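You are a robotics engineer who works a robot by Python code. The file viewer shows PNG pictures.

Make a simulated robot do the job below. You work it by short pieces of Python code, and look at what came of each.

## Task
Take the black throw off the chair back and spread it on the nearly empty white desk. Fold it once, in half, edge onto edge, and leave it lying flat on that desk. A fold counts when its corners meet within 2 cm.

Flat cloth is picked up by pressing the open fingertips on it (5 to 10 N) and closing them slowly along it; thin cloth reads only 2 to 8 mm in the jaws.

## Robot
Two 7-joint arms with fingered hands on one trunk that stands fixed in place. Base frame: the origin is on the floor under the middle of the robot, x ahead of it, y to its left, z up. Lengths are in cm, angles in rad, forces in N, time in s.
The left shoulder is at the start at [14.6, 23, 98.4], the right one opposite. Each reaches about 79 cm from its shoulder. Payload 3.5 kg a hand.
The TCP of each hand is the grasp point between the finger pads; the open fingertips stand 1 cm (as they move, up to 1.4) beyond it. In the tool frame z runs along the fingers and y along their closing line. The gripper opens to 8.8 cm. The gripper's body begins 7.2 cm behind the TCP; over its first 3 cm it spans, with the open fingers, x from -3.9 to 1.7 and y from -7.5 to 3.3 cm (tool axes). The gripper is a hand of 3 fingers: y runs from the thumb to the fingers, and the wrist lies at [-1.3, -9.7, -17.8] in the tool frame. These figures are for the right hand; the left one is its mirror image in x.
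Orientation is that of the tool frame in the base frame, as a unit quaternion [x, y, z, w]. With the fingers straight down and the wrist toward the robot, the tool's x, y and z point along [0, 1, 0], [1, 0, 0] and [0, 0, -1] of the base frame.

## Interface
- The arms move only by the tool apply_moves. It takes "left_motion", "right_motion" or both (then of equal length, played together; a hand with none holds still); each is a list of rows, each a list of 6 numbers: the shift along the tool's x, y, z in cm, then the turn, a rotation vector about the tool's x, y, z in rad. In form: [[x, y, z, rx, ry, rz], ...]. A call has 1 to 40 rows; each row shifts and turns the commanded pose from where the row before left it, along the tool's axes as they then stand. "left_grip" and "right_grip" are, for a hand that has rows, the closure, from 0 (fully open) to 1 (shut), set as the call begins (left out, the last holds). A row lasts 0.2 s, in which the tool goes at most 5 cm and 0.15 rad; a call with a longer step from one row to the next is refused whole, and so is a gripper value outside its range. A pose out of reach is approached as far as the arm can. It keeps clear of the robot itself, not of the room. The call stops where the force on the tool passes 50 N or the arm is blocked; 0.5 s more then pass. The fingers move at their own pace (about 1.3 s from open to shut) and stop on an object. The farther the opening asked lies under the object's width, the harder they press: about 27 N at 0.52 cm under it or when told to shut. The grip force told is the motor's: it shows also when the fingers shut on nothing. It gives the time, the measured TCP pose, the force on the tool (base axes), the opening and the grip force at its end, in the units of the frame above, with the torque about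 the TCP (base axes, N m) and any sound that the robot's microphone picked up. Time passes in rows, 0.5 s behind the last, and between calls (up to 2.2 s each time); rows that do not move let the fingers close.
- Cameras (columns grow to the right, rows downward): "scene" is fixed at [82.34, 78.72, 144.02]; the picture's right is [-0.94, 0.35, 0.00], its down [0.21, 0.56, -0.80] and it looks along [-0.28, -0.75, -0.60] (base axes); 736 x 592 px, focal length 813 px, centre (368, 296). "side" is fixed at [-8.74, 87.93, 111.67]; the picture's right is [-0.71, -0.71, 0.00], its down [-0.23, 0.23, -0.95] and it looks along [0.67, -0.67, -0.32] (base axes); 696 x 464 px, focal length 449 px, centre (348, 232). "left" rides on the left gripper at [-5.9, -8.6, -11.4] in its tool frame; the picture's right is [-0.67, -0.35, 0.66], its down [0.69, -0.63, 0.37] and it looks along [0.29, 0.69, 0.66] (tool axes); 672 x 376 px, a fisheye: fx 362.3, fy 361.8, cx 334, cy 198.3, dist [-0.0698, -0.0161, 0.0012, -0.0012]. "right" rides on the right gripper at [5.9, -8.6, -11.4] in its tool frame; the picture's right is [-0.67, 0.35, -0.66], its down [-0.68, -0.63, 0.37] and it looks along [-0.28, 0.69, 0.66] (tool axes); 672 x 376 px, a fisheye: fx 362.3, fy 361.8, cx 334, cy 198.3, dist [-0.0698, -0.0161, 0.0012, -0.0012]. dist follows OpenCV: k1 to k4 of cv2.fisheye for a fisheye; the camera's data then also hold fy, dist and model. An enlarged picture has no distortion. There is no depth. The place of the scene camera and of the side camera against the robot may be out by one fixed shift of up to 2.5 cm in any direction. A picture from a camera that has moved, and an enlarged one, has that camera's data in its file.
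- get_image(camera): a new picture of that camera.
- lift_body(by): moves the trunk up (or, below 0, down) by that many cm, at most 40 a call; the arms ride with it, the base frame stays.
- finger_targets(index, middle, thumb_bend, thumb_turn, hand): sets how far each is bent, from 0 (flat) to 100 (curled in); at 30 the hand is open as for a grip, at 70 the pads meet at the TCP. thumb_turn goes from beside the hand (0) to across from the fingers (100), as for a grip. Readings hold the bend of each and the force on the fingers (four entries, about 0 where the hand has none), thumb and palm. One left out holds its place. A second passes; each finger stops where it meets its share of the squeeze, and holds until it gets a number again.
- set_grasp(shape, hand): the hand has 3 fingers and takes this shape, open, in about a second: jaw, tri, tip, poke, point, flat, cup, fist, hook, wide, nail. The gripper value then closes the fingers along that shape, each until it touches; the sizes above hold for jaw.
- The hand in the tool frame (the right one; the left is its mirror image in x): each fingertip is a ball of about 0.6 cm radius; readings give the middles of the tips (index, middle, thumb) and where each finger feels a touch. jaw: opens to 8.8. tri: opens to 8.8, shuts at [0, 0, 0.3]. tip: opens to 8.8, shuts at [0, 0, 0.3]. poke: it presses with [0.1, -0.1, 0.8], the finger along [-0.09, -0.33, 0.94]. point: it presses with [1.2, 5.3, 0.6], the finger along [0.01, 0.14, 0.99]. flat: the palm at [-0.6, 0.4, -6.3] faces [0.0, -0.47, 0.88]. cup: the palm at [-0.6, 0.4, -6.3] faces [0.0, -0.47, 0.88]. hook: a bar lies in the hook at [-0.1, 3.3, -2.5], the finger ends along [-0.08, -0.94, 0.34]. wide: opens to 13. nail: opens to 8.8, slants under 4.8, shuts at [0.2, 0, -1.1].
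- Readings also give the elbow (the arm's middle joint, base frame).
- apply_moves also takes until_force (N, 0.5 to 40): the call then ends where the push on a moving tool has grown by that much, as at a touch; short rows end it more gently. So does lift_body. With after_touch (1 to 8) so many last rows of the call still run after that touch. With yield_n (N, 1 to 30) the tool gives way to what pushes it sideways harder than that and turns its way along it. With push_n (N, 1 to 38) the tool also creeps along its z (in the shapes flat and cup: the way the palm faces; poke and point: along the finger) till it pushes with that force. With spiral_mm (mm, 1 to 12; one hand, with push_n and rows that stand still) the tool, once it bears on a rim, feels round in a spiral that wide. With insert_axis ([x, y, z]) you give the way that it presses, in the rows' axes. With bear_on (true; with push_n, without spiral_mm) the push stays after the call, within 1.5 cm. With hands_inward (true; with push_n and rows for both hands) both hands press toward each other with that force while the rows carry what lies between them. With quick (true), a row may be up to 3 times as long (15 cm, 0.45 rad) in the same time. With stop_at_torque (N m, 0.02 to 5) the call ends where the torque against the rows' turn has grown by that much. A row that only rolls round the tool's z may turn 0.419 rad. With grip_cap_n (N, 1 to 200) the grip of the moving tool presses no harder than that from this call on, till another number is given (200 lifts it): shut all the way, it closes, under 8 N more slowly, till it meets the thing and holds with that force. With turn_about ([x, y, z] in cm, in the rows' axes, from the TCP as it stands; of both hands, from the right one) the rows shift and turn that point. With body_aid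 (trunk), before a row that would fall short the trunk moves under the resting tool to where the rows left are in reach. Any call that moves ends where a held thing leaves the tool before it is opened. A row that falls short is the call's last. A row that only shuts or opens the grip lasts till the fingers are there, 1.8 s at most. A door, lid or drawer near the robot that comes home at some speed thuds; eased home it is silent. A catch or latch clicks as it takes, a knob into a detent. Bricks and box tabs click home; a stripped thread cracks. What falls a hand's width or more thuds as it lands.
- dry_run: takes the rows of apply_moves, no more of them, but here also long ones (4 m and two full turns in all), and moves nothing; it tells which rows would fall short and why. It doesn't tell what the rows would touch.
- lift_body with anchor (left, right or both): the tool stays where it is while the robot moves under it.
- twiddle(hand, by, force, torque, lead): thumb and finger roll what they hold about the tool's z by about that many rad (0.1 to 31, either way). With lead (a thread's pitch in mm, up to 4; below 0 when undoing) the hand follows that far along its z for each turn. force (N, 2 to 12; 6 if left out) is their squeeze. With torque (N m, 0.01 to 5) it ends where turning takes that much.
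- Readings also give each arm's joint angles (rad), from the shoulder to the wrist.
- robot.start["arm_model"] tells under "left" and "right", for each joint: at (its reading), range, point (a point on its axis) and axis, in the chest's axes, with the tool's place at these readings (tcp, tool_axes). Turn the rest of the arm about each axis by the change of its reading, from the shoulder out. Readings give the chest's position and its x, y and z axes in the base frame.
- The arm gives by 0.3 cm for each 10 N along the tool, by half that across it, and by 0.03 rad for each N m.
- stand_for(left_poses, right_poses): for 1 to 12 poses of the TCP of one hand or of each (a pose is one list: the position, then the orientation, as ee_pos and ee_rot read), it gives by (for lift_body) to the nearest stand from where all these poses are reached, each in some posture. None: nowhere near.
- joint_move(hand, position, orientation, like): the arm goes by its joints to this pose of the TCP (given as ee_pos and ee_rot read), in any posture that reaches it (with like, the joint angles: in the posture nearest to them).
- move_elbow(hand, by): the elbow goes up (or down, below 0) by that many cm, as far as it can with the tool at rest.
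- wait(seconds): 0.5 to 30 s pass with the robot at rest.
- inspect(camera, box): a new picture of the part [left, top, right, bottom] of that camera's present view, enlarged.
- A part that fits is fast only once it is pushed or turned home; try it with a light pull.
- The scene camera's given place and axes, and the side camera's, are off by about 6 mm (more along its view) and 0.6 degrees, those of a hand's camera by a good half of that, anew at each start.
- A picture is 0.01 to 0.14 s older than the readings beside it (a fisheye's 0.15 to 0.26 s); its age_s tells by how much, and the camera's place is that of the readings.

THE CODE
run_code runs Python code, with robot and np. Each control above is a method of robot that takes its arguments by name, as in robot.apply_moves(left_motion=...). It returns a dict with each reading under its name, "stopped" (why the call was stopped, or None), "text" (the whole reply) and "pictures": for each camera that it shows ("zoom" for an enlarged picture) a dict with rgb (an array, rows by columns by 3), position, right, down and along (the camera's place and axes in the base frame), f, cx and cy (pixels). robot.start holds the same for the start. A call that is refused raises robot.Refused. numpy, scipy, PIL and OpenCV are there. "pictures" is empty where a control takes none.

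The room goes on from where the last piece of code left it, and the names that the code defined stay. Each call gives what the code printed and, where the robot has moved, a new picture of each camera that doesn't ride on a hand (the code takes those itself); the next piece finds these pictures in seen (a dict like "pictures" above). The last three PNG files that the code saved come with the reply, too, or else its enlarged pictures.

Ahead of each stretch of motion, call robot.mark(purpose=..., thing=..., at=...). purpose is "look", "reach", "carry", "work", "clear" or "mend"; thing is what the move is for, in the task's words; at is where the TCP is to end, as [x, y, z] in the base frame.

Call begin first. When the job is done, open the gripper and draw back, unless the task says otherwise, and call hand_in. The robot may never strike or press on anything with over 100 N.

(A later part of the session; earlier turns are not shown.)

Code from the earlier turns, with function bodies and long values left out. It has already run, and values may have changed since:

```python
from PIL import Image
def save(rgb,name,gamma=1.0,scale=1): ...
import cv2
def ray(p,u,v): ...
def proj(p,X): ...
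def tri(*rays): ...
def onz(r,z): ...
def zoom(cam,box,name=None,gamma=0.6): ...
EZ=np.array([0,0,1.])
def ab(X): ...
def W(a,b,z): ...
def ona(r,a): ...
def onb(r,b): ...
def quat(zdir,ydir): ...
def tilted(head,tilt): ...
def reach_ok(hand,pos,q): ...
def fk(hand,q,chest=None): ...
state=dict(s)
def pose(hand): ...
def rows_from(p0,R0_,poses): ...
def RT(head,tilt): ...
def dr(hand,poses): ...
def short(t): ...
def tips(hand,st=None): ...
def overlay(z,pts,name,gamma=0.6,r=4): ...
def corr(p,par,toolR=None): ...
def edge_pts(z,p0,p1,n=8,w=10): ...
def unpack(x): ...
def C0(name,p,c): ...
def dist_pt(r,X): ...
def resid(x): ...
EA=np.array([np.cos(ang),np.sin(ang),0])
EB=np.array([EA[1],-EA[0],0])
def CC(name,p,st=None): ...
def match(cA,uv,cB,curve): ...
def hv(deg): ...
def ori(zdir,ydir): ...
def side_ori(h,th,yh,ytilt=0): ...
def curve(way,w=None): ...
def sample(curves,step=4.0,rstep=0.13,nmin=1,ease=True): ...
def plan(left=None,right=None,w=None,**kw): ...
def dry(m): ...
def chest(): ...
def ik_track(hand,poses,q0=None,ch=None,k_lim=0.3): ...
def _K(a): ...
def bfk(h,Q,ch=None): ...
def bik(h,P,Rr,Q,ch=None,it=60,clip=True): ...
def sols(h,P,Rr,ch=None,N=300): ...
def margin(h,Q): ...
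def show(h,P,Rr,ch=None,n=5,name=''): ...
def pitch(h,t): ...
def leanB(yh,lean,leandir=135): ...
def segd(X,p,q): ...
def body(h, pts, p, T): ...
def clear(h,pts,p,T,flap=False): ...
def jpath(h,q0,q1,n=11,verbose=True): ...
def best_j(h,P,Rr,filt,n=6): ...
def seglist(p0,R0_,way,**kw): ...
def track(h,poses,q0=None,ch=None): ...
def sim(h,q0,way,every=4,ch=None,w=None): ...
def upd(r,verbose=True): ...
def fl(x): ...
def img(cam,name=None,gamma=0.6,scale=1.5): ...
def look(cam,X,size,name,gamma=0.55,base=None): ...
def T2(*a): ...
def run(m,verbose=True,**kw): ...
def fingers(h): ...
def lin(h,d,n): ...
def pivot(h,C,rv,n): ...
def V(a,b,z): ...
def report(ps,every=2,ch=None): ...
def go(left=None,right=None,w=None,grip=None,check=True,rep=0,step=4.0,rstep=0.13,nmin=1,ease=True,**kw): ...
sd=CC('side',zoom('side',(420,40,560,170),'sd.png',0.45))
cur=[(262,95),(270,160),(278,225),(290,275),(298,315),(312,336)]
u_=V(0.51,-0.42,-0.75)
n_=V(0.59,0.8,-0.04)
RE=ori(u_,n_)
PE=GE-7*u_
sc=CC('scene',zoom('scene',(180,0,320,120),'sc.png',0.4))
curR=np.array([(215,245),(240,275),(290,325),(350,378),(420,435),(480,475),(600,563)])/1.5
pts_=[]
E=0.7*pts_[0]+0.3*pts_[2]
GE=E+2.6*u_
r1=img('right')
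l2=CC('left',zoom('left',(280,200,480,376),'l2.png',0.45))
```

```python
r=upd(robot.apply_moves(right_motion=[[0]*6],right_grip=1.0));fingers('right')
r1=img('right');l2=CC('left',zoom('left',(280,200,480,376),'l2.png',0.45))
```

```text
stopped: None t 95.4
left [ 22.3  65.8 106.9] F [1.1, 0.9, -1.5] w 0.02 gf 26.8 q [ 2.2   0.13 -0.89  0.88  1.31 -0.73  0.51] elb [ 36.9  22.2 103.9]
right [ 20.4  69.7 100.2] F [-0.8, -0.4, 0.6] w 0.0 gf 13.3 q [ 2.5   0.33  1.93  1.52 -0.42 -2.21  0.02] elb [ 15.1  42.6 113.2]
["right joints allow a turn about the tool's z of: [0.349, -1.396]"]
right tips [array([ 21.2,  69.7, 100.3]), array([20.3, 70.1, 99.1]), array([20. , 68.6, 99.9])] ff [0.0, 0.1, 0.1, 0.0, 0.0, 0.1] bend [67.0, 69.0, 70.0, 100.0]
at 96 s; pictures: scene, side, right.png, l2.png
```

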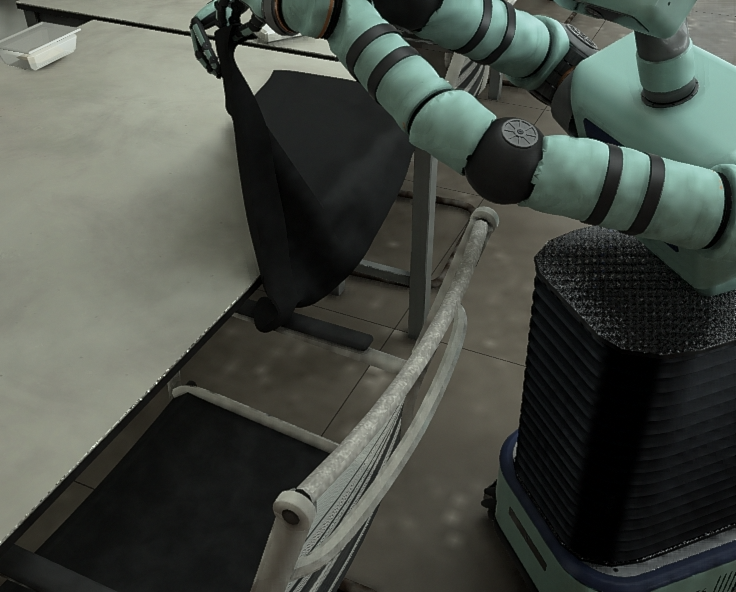

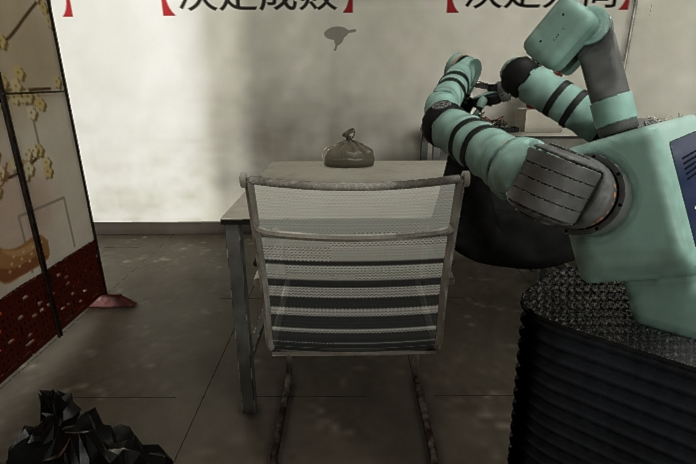

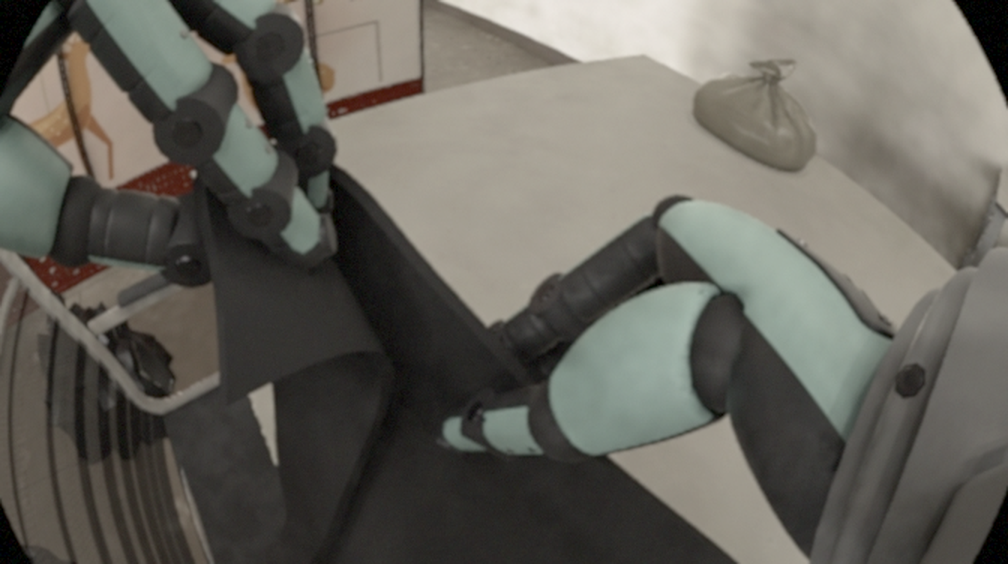

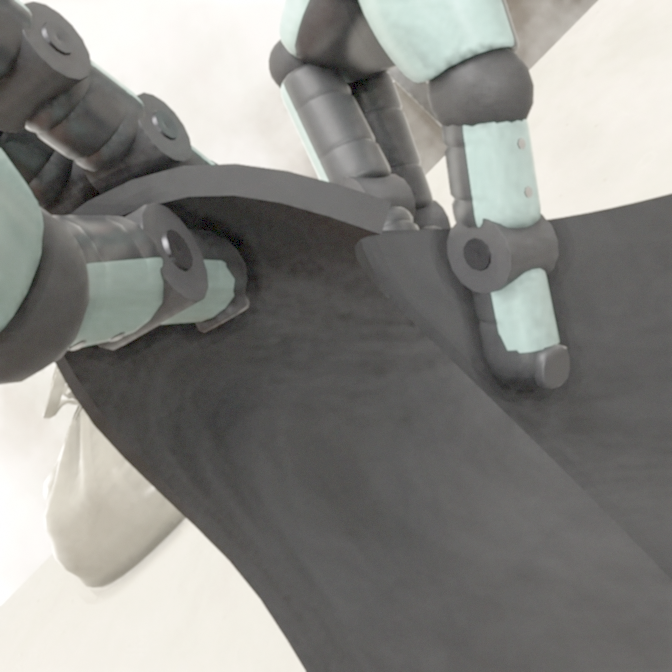

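```python
PL=W(57,9,121)
robot.mark(purpose='clear',thing='black throw',at=fl(PL))
r=upd(robot.apply_moves(left_motion=[[0]*6]*3,left_grip=0.3),False)
r=go(left=[(W(31,58,111),pitch(-55,40)),(W(48,36,121),pitch(-48,32)),(PL,pitch(-42,18))],w=[0.6,1,1],rep=3)
r1=img('right');l1=img('left')
```

```text
2 l [ 26.  63. 108.] el[ 41.  21. 104.] m0.66j2 e0.0 ch5.3 dk30.9 | 
5 l [ 30.  59. 110.] el[ 45.  18. 104.] m0.83j2 e0.0 ch7.0 dk33.4 | 
8 l [ 36.  53. 114.] el[ 49.  13. 106.] m0.84j1 e0.0 ch11.0 dk38.3 | 
11 l [ 42.  45. 119.] el[ 52.   6. 108.] m0.81j1 e0.0 ch17.0 dk45.9 | 
14 l [ 48.  36. 121.] el[ 54.  -0. 109.] m0.79j5 e0.0 ch22.5 dk52.4 | 
17 l [ 52.  27. 121.] el[ 55.  -7. 109.] m0.54j5 e0.0 ch24.2 dk56.0 | 
20 l [ 55.  18. 121.] el[ 54. -12. 109.] m0.31j5 e0.0 ch26.3 dk60.3 | 
23 l [ 57.  11. 121.] el[ 52. -17. 109.] m0.12j5 e0.0 ch28.5 dk64.7 | 
24 l [ 57.   9. 121.] el[ 52. -18. 109.] m0.06j5 e0.0 ch28.8 dk66.1 | 
{'left': array([ 2.16,  1.7 , -0.62,  1.43,  2.8 , -2.08,  0.62])}
stopped: None t 104.8
left [ 57.1   9.2 121.1] F [0.2, 0.6, 0.4] w 6.29 gf 0.1 q [ 2.48  1.75 -1.01  1.45  2.82 -1.98  0.53] elb [ 51.  -19.2 110.6]
right [ 20.5  69.5 100.2] F [0.8, -0.4, -0.2] w 0.0 gf 27.6 q [ 2.5   0.33  1.93  1.51 -0.42 -2.21  0.02] elb [ 14.9  43.  113.1]
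["left joints allow a turn about the tool's z of: [0.0, -1.571]"]
at 105 s; pictures: scene, side, right.png, left.png
```

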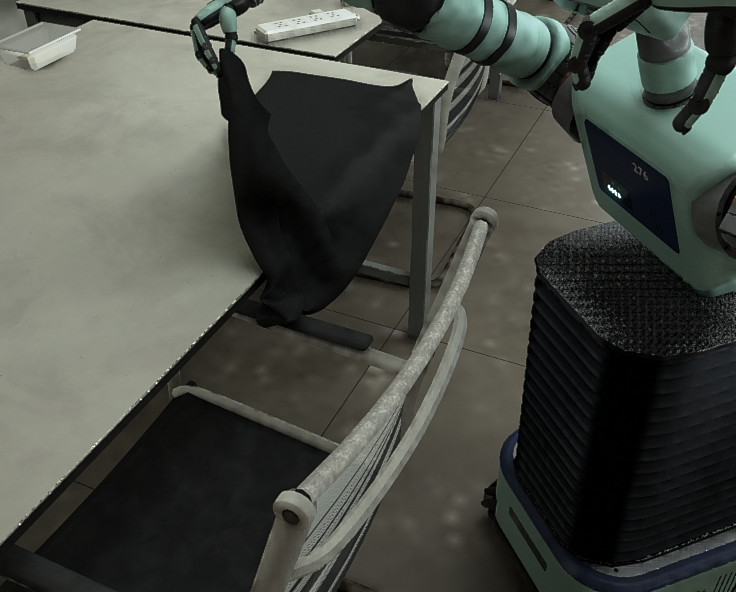

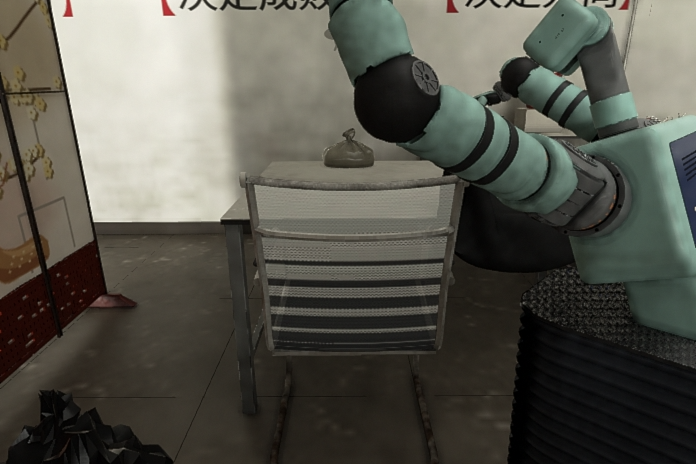

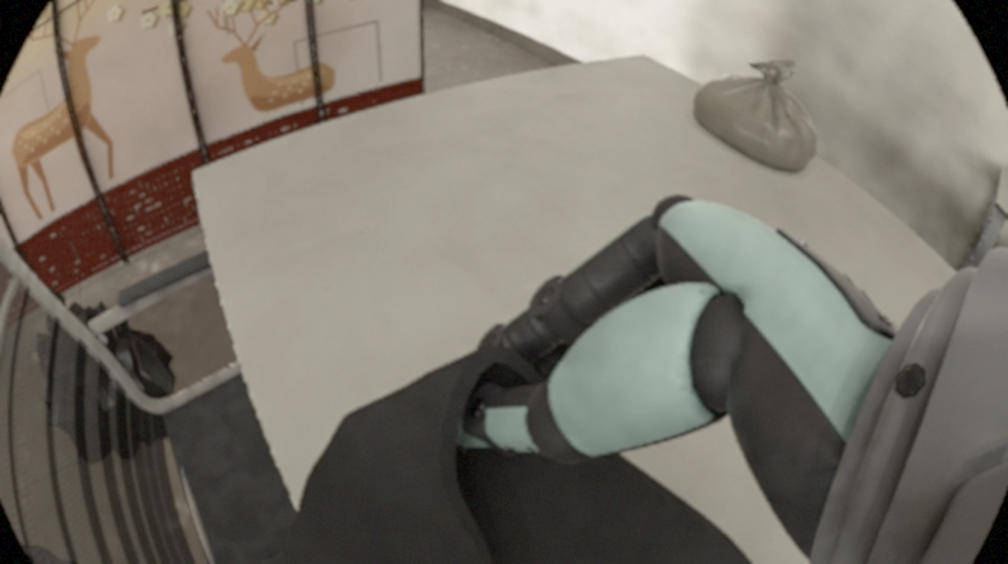

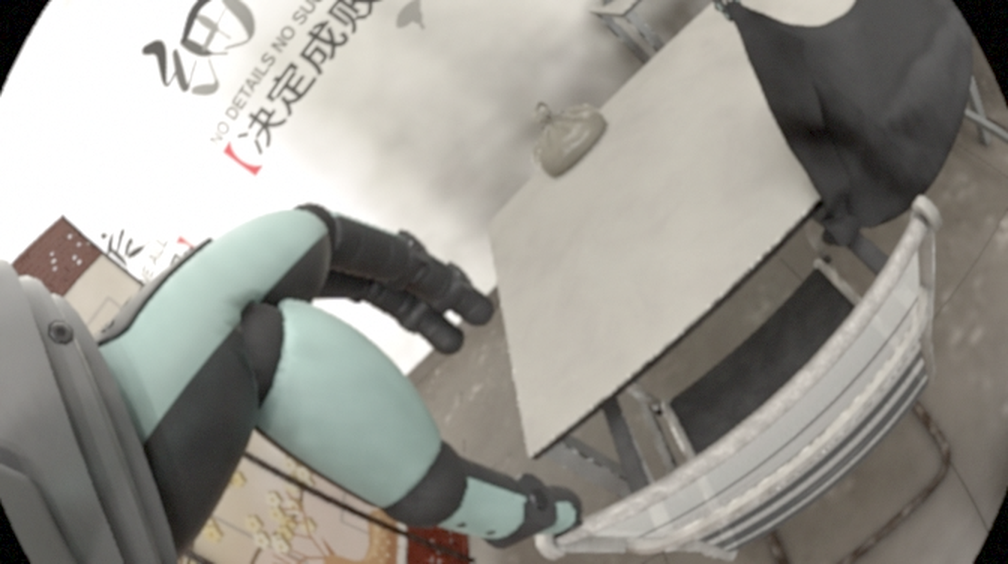

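```python
sc=CC('scene',zoom('scene',(340,60,460,160),'sc.png',0.45))
s2=CC('scene',zoom('scene',(180,20,380,340),'s2.png',0.4))
l2=CC('left',zoom('left',(480,0,672,150),'l2.png',0.45))
```

```text
at 105 s; pictures: sc.png, s2.png, l2.png
```

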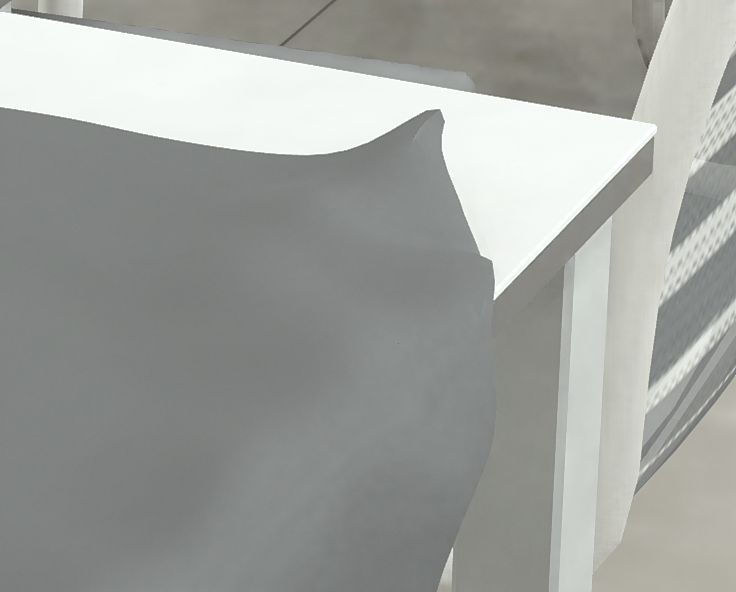

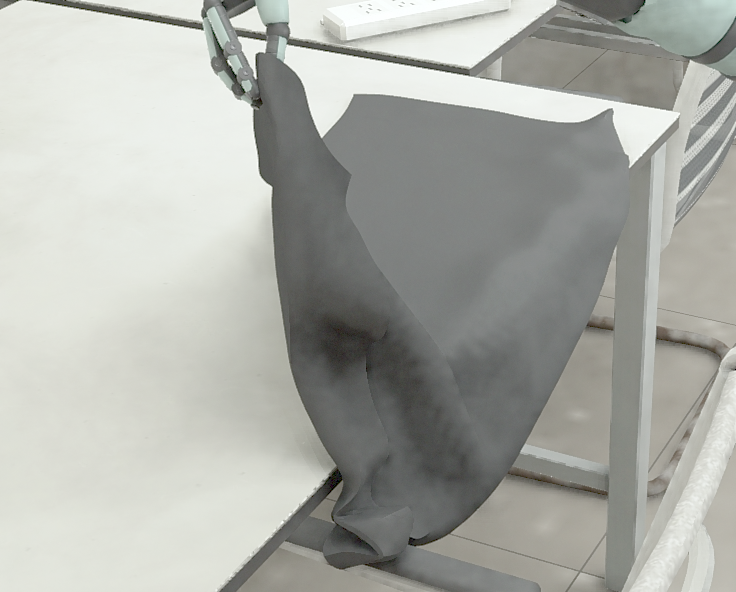

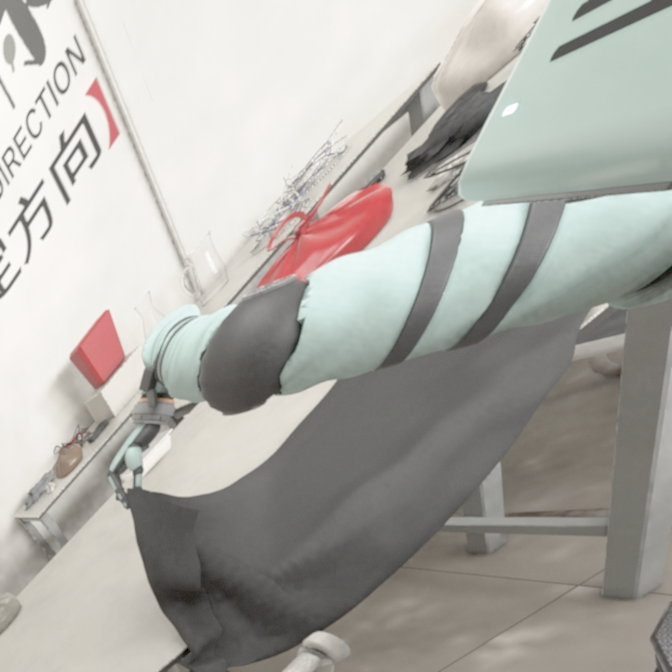

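```python
robot.mark(purpose='carry',thing='black throw',at=fl(W(31,100,77)))
r=go(right=[(W(23,77,102),pitch(-35,5)),(W(26,86,98),ori(V(-0.15,0.45,-0.88),V(0.1,0.88,0.45)))],rep=2,step=3)
r1=img('right');s2=CC('scene',zoom('scene',(100,20,380,320),'s2.png',0.4))
```

```text
1 r [ 21.  70. 101.] el[ 17.  41. 111.] m0.51j1 e0.0 ch20.8 dk26.1 | 
3 r [ 21.  72. 102.] el[ 19.  40. 109.] m0.55j2 e0.0 ch18.1 dk26.9 | 
5 r [ 22.  74. 102.] el[ 20.  41. 106.] m0.51j2 e0.0 ch16.0 dk27.4 | 
7 r [ 23.  78. 102.] el[ 20.  42. 103.] m0.52j2 e0.0 ch15.4 dk27.3 | 
9 r [ 25.  82. 100.] el[20. 43. 99.] m0.53j2 e0.0 ch15.2 dk24.6 | 
11 r [26. 86. 98.] el[18. 46. 96.] m0.59j2 e0.0 ch17.2 dk21.7 | 
{'right': array([ 1.9 ,  0.19,  1.04,  0.97, -0.93, -1.23,  0.44])}
stopped: None t 108.2
left [ 57.1   9.1 121.1] F [0.6, -0.2, -0.4] w 6.29 gf 0.0 q [ 2.56  1.76 -1.1   1.45  2.82 -1.96  0.52] elb [ 50.7 -19.4 110.4]
right [26.  85.8 98.1] F [0.0, 0.0, -1.5] w 0.0 gf 27.0 q [ 1.82  0.26  0.81  0.99 -0.67 -1.39  0.52] elb [16.5 46.7 94.4]
["right joints allow a turn about the tool's z of: [0.524, -1.222]"]
at 109 s; pictures: scene, side, right.png, s2.png
```

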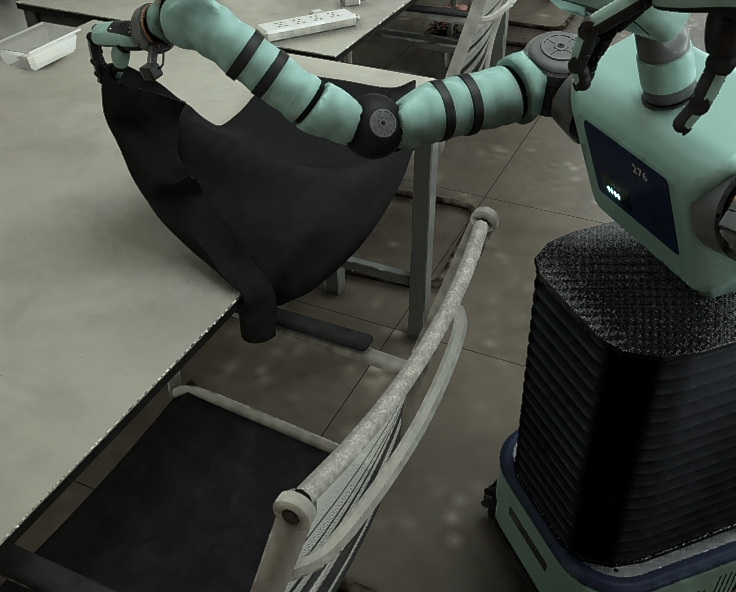

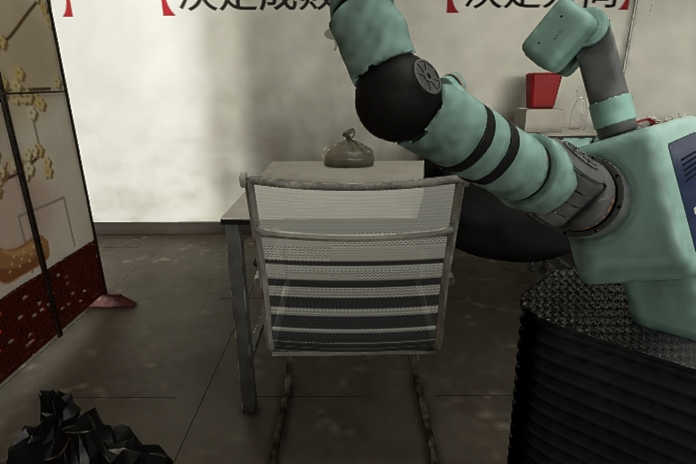

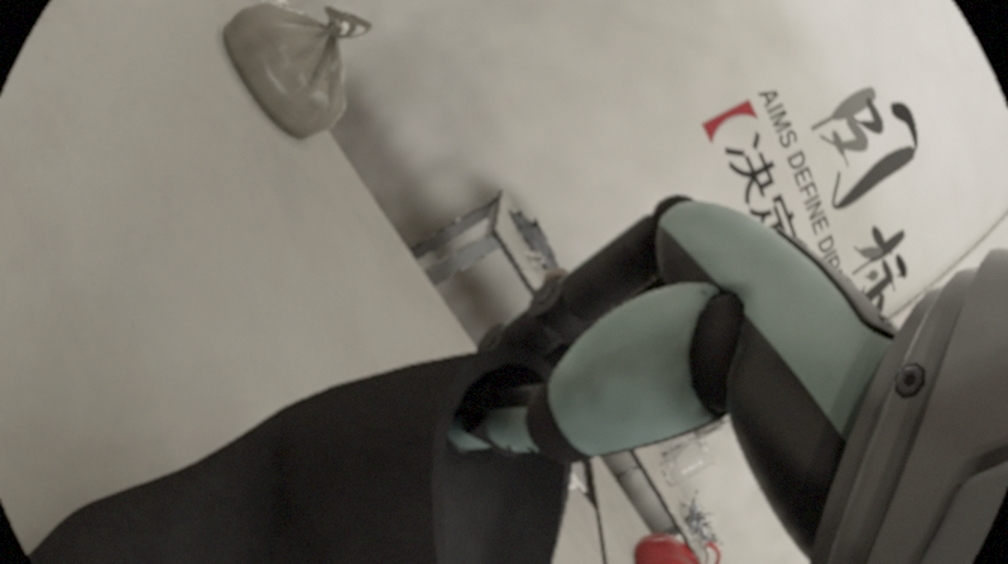

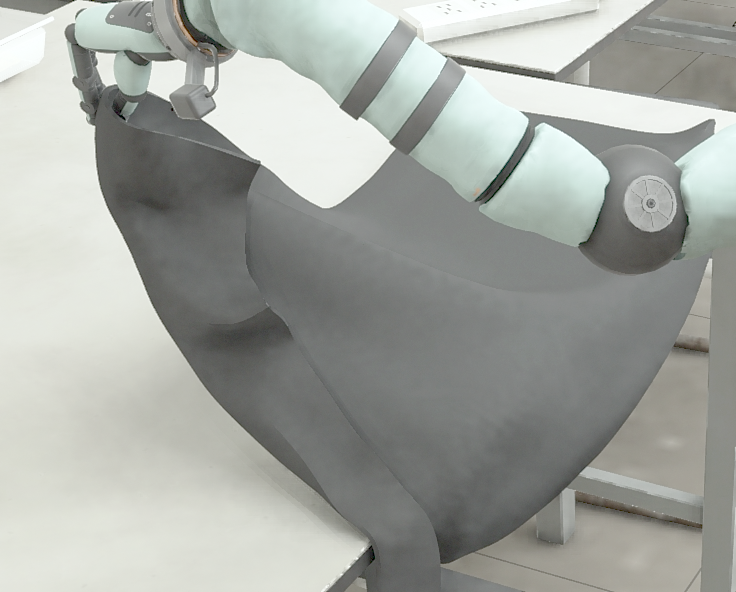

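```python
r=upd(robot.lift_body(by=-6.9));print(state['chest position'],state['chest axes'],state['trunk travel left (down, up)'])
for h in('left','right'):
    p,T,pts,_=bfk(h,state[h+'_joint angles']);print(h,'shoulder',ab(pts[0,1]),'model err',(p[0]-pose(h)[0]).round(2))
```

```text
stopped: None t 110.6
left [ 58.3  10.2 112.8] F [0.0, 0.6, -0.8] w 6.29 gf 0.0 q [ 2.52  1.71 -0.73  1.42  2.88 -2.24  0.79] elb [ 54.9 -14.5 100.5]
right [25.8 85.8 91.6] F [-0.5, -0.7, -0.4] w 0.0 gf 26.4 q [ 1.94  0.24  0.8   1.24 -0.59 -1.52  0.4 ] elb [20.3 48.  84.4]
['the left hand was carried 1.6 cm aside']
[12.93, 0.05, 88.29] [[0.8553, -0.0005, -0.5182], [0.0, 1.0, -0.0009], [0.5182, 0.0008, 0.8553]] [0.0, 45.5]
left shoulder [29.5 -2.9 88.8] model err [-0.54 -0.19  0.43]
right shoulder [-3.1 29.8 87.7] model err [-0.48 -0.16  0.42]
at 111 s; pictures: scene, side
```

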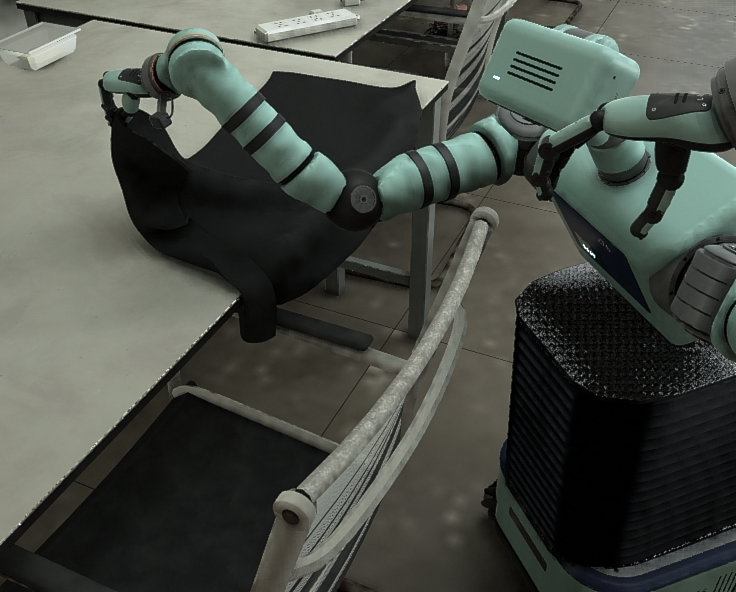

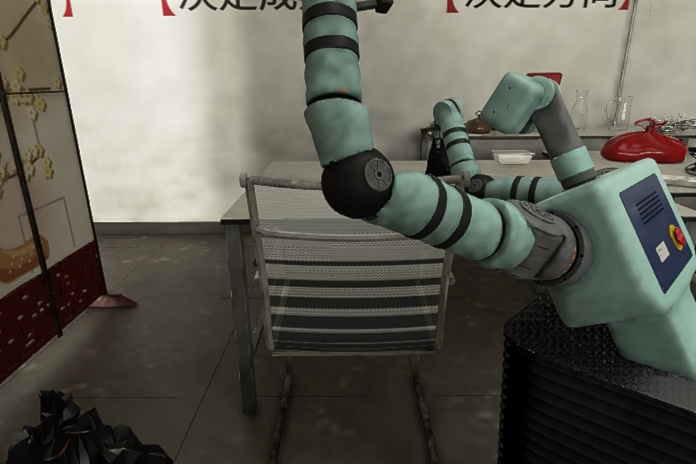

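```python
RFL=ori(V(0.25,0.55,-0.8),V(0.25,0.75,0.6))
for bb in (101,100,99):
    m,ps=plan(right=[(W(30,95,85),pitch(-30,33)),(W(32,bb,76.5),RFL)],step=2.6)
    t=robot.dry_run(**m)['text'].split('\n')[0];print(bb,t)
    if t.startswith('every'):break
report(ps,1)
```

```text
101 right hand would fall short: row 9, 10, 11 (row 9: the arm is stretched; short by 1.1 cm and 0.017 rad; no clear posture reaches the last pose from here; with body_aid the robot looks for a place from which the rows are in reach)
100 right hand would fall short: row 9, 10 (row 9: the arm is stretched; short by 1.5 cm and 0.017 rad; no clear posture reaches the last pose from here; with body_aid the robot looks for a place from which the rows are in reach)
99 right hand would fall short: row 10 (row 10: the arm is stretched; short by 0.8 cm and 0.017 rad; no clear posture reaches the last pose from here; with body_aid the robot looks for a place from which the rows are in reach)
0 r [26. 87. 91.] el[20. 49. 84.] m0.68j2 e0.0 ch14.1 dk9.9 | 
1 r [27. 89. 90.] el[19. 50. 84.] m0.71j2 e0.0 ch14.5 dk9.2 | 
2 r [28. 91. 89.] el[18. 51. 84.] m0.76j2 e0.0 ch14.9 dk8.5 | 
3 r [29. 93. 88.] el[17. 52. 84.] m0.80j2 e0.0 ch15.3 dk7.7 | 
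4 r [30. 94. 86.] el[16. 53. 83.] m0.84j4 e0.0 ch15.7 dk6.9 | 
5 r [30. 96. 84.] el[15. 54. 83.] m0.75j4 e0.0 ch16.3 dk6.3 | 
6 r [31. 97. 82.] el[14. 54. 83.] m0.63j4 e0.0 ch16.9 dk5.1 | 
7 r [31. 98. 80.] el[13. 55. 84.] m0.51j4 e0.0 ch16.7 dk3.0 | 
8 r [32. 98. 78.] el[12. 56. 84.] m0.35j4 e0.0 ch16.2 dk1.1 | 
9 r [32. 99. 76.] el[10. 57. 86.] m0.13j4 e0.2 ch16.2 dk-0.6 | 
{'right': array([ 1.89,  0.68,  0.78,  0.17, -0.55, -0.36,  0.35])}
at 113 s; pictures: scene, side
```

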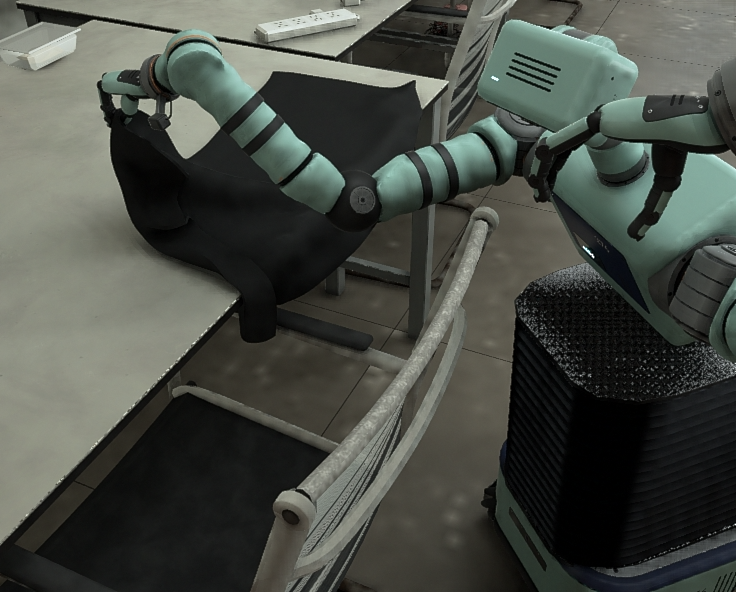

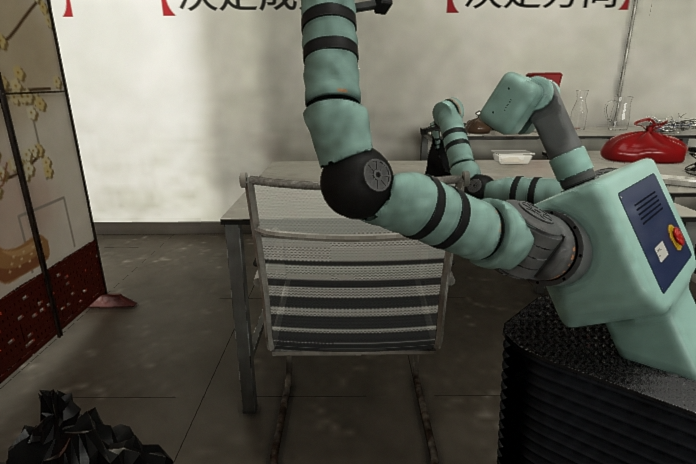

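```python
RFL=pitch(-20,44)
for bb in (98,97.3,96.6):
    r=go(right=[(W(30,93.5,86),pitch(-30,35)),(W(33.5,bb,77),RFL)],step=2.4)
    if r:break
r1=img('right');s2=CC('scene',zoom('scene',(40,40,440,360),'s2.png',0.4))
```

```text
stopped: None t 116.0
left [ 58.3  10.5 112.6] F [-0.9, 0.4, -0.6] w 6.29 gf 0.0 q [ 2.51  1.71 -0.73  1.43  2.88 -2.23  0.78] elb [ 54.7 -14.5 100.3]
right [33.5 98.3 76.4] F [-0.9, 0.6, -0.7] w 0.0 gf 27.5 q [ 1.7   0.56  0.66  0.56 -0.1  -0.42  0.04] elb [11.5 55.2 80.2]
["right joints allow a turn about the tool's z of: [0.0, 0.0]"]
at 116 s; pictures: scene, side, right.png, s2.png
```

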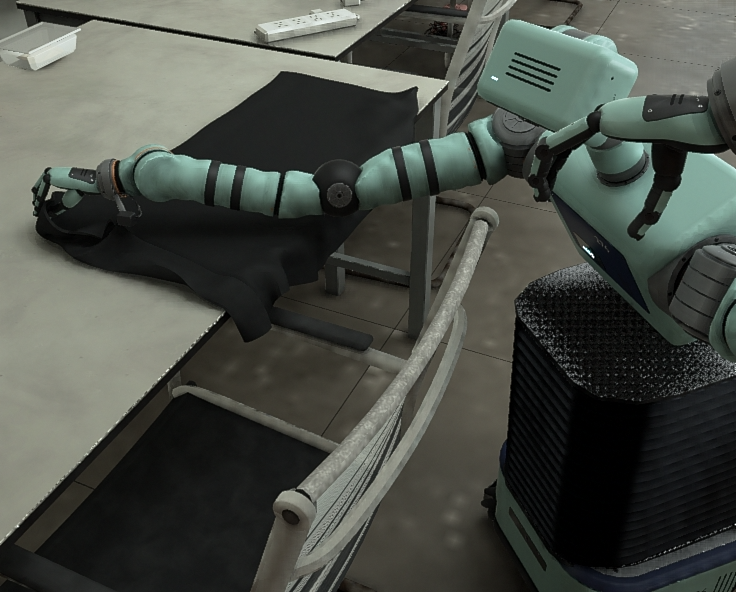

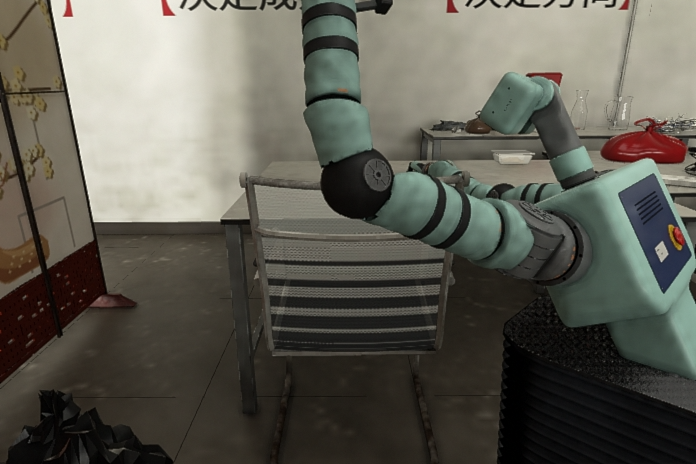

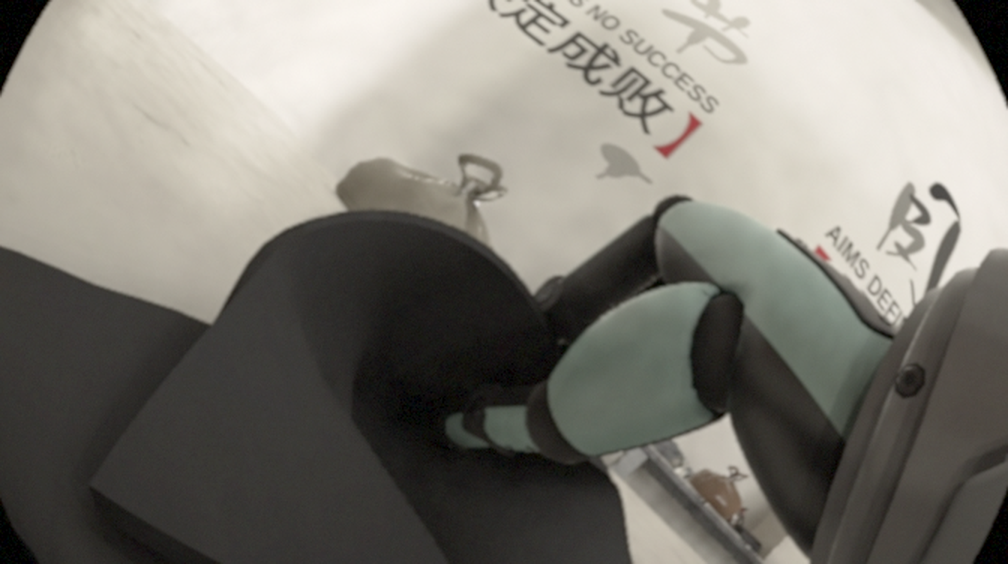

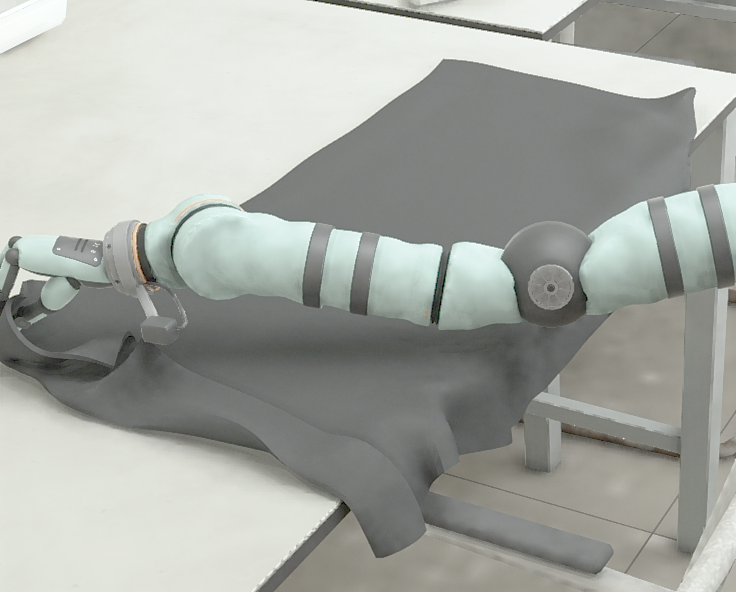

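```python
robot.mark(purpose='clear',thing='black throw',at=fl(W(27,88,90)))
r=upd(robot.apply_moves(right_motion=lin('right',0.8*EZ-0.2*EB,2)+[[0]*6]*2,right_grip=0.55),False)
r=go(right=[(W(33,97.3,83),pitch(-20,40)),(W(27,88,90),pitch(-20,20))],step=3,w=[0.6,1],rep=3)
r1=img('right');s2=CC('scene',zoom('scene',(20,150,320,360),'s2.png',0.4));l2=CC('left',zoom('left',(430,0,672,150),'l2.png',0.45))
```

```text
2 r [33. 98. 82.] el[13. 55. 83.] m0.57j4 e0.0 ch16.5 dk4.7 | 
5 r [31. 94. 87.] el[14. 54. 85.] m0.77j4 e0.0 ch18.0 dk7.6 | 
8 r [27. 88. 90.] el[17. 52. 86.] m0.81j2 e0.0 ch16.7 dk9.2 | 
{'right': array([ 1.95,  0.41,  0.89,  1.13, -0.02, -1.64,  0.17])}
stopped: None t 121.1
left [ 58.3  10.5 112.6] F [-0.8, 0.7, 0.4] w 6.29 gf 0.2 q [ 2.51  1.71 -0.73  1.43  2.88 -2.23  0.78] elb [ 54.7 -14.5 100.3]
right [27.2 88.1 89.8] F [-0.1, -0.7, 1.0] w 3.98 gf 0.1 q [ 1.96  0.4   0.91  1.15 -0.04 -1.64  0.16] elb [17.1 51.8 85.6]
["right joints allow a turn about the tool's z of: [1.222, -1.047]"]
at 121 s; pictures: scene, side, right.png, s2.png, l2.png
```

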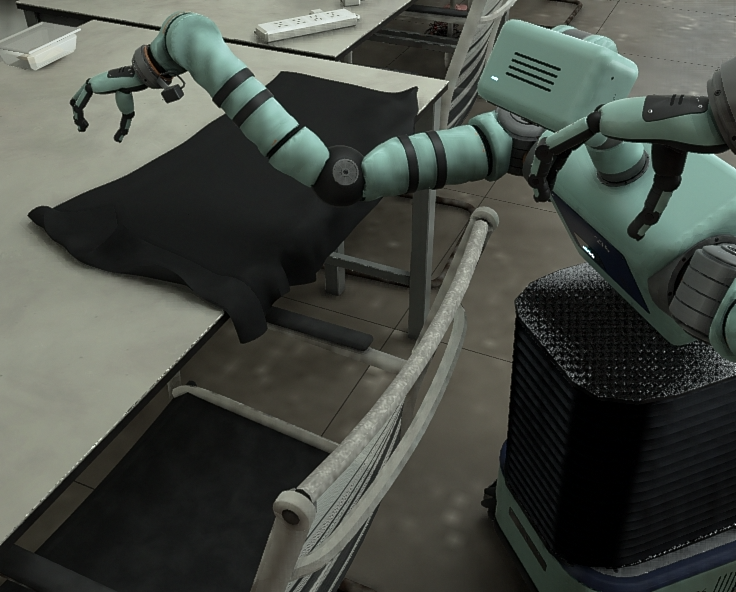

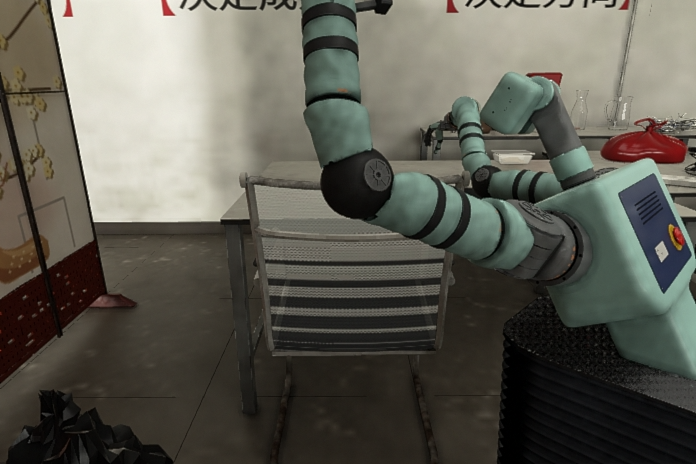

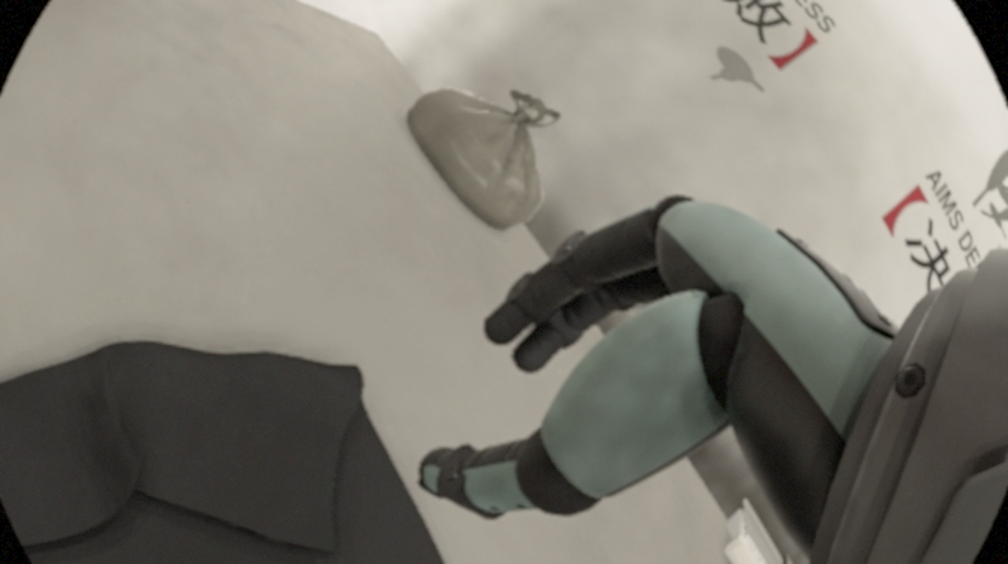

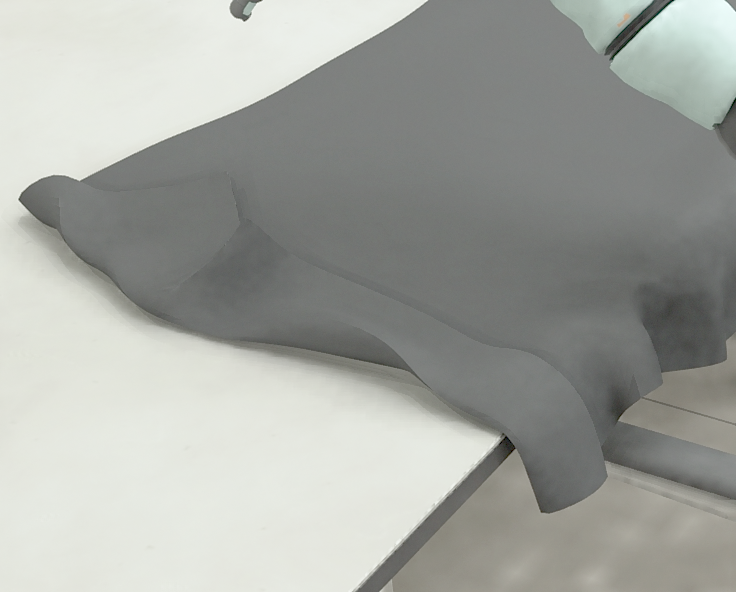

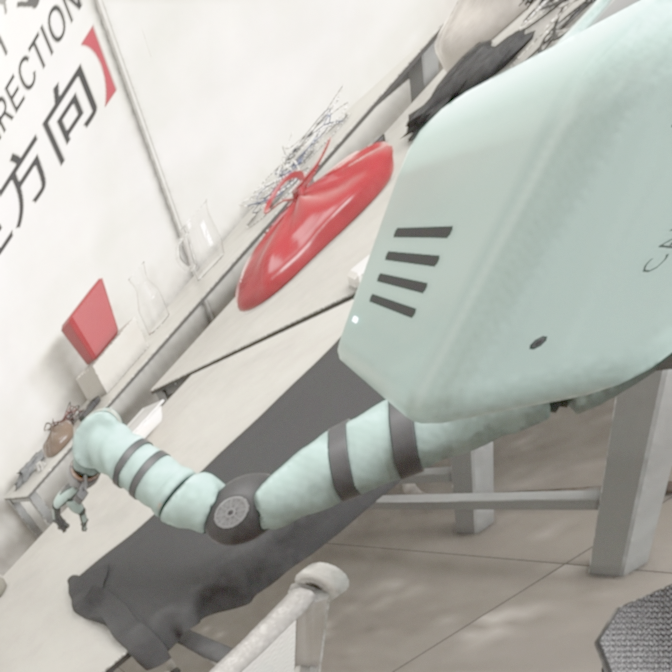

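```python
def topview(cams,name,ar=(-60,70),br=(45,125),z=73.7,ppc=7,gamma=0.45,pts=()):
    A_,B_=np.meshgrid(np.arange(ar[1],ar[0],-1/ppc),np.arange(br[1],br[0],-1/ppc))
    X=A_[...,None]*EA+B_[...,None]*EB+z*EZ;out=np.zeros(A_.shape+(3,),np.uint8)
    for c in cams:
        D=X-c['position'];x,y,zz=D@c['right'],D@c['down'],D@c['along']
        if c.get('model')=='fisheye':
            rr=np.hypot(x,y);th=np.arctan2(rr,zz);k=c['dist'];td=th*(1+k[0]*th**2+k[1]*th**4+k[2]*th**6+k[3]*th**8)
            u=c['cx']+c['f']*td*x/rr;v=c['cy']+c['fy']*td*y/rr;ok=th<1.15
        else: u=c['cx']+c['f']*x/zz;v=c['cy']+c['f']*y/zz;ok=zz>0
        H,Wd=c['rgb'].shape[:2];ok&=(u>=0)&(u<Wd-1)&(v>=0)&(v<H-1)
        im=cv2.remap((255*(c['rgb']/255.)**gamma).astype(np.uint8),u.astype(np.float32),v.astype(np.float32),cv2.INTER_LINEAR);out[ok]=im[ok]
    px=lambda a,b:(int(round((ar[1]-a)*ppc)),int(round((br[1]-b)*ppc)))
    st=10 if ar[1]-ar[0]>45 else 5
    for a in range(int(np.ceil(ar[0]/st))*st,int(ar[1])+1,st):
        cv2.putText(out,str(a),(px(a,0)[0]-8,12),0,0.4,(0,0,255),1)
        for b in range(int(np.ceil(br[0]/st))*st,int(br[1])+1,st): cv2.drawMarker(out,px(a,b),(0,120,255),cv2.MARKER_CROSS,5,1)
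    for b in range(int(np.ceil(br[0]/st))*st,int(br[1])+1,st): cv2.putText(out,str(b),(2,px(0,b)[1]+4),0,0.4,(0,0,255),1)
    for a,b in pts: cv2.circle(out,px(a,b),4,(255,0,0),1)
    Image.fromarray(out).save(name)
def scene_top(name='top.png',**kw):
    c0=CC('scene',robot.get_image(camera='scene')['pictures']['scene'])
    cs=[c0]+[CC('scene',robot.inspect(camera='scene',box=b)['pictures']['zoom']) for b in ([0,150,300,390],[160,30,460,270])]
    topview(cs,name,**kw);return cs
cs=scene_top()
r5=CC('right',zoom('right',(0,250,300,376),'r5.png',0.4))
s3=CC('scene',zoom('scene',(20,180,170,300),'s3.png',0.4))
print('A',T2(ray(s2,230,176),ray(r1,335/1.5,550/1.5)),'hump',T2(ray(s2,248,218),ray(r1,137/1.5,492/1.5)))
```

```text
A (array([24.6, 91.5, 74.9]), [0.22, 0.22]) hump (array([31.6, 82.9, 77.3]), [0.55, 0.55])
at 121 s; pictures: top.png, r5.png, s3.png
```

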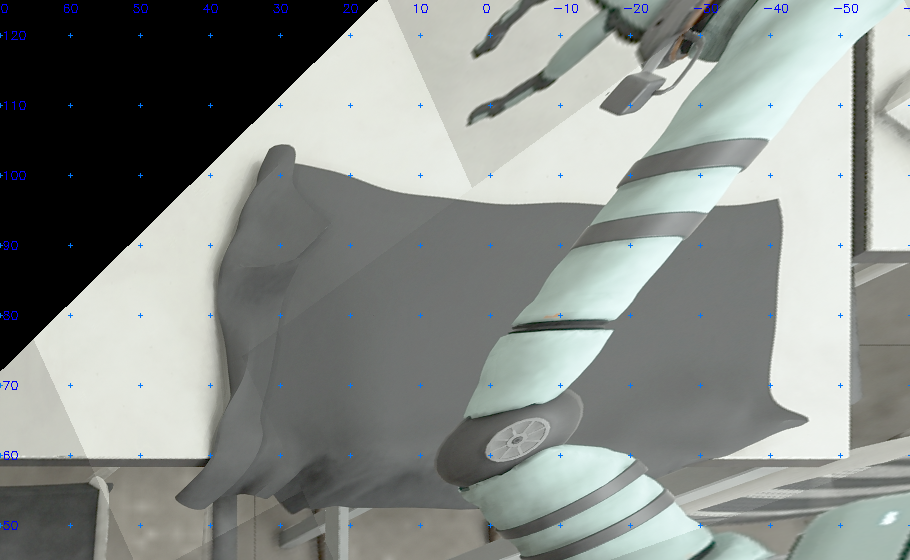

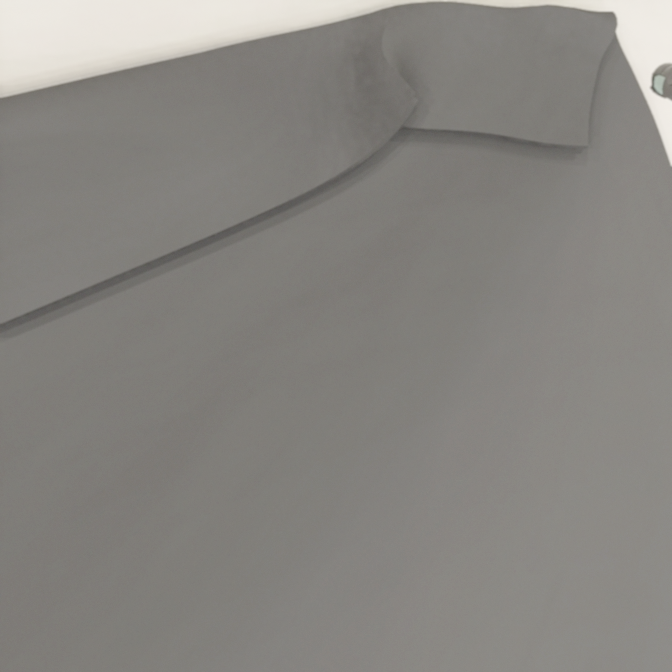

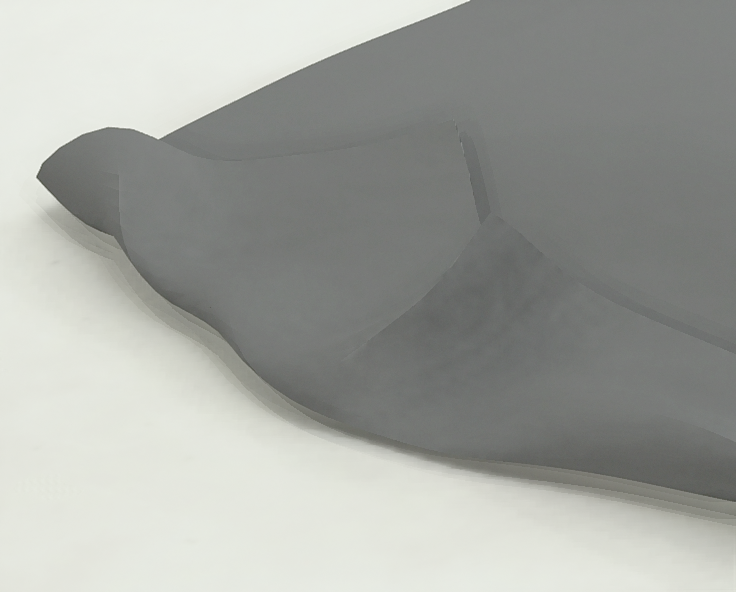

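```python
robot.mark(purpose='work',thing='black throw',at=fl(W(40,90,78)))
r=upd(robot.set_grasp(shape='flat',hand='right'));print(state['right_fingertips'],state['right_bend']);fingers('right')
s3=CC('scene',zoom('scene',(30,20,230,180),'s3.png',0.5))
```

```text
stopped: None t 122.0
left [ 58.3  10.5 112.6] F [0.2, -0.5, -0.5] w 6.29 gf 0.2 q [ 2.51  1.71 -0.73  1.43  2.88 -2.23  0.78] elb [ 54.7 -14.5 100.3]
right [27.3 88.1 89.8] F [0.0, 1.2, -0.6] w 8.04 gf 0.1 q [ 1.96  0.4   0.91  1.16 -0.04 -1.64  0.16] elb [17.1 51.8 85.6]
[[0.91, 7.87, -1.85], [-0.91, 8.68, -1.36], [3.97, 4.28, -3.74]] [2.0, 2.0, 34.0, 20.0]
right tips [array([30.9, 93.8, 94.3]), array([29.6, 95.4, 94.1]), array([32. , 88.9, 94.8])] ff [0.0, 0.0, 0.1, 0.1, 0.0, 0.0] bend [2.0, 2.0, 34.0, 20.0]
at 122 s; pictures: scene, side, s3.png
```

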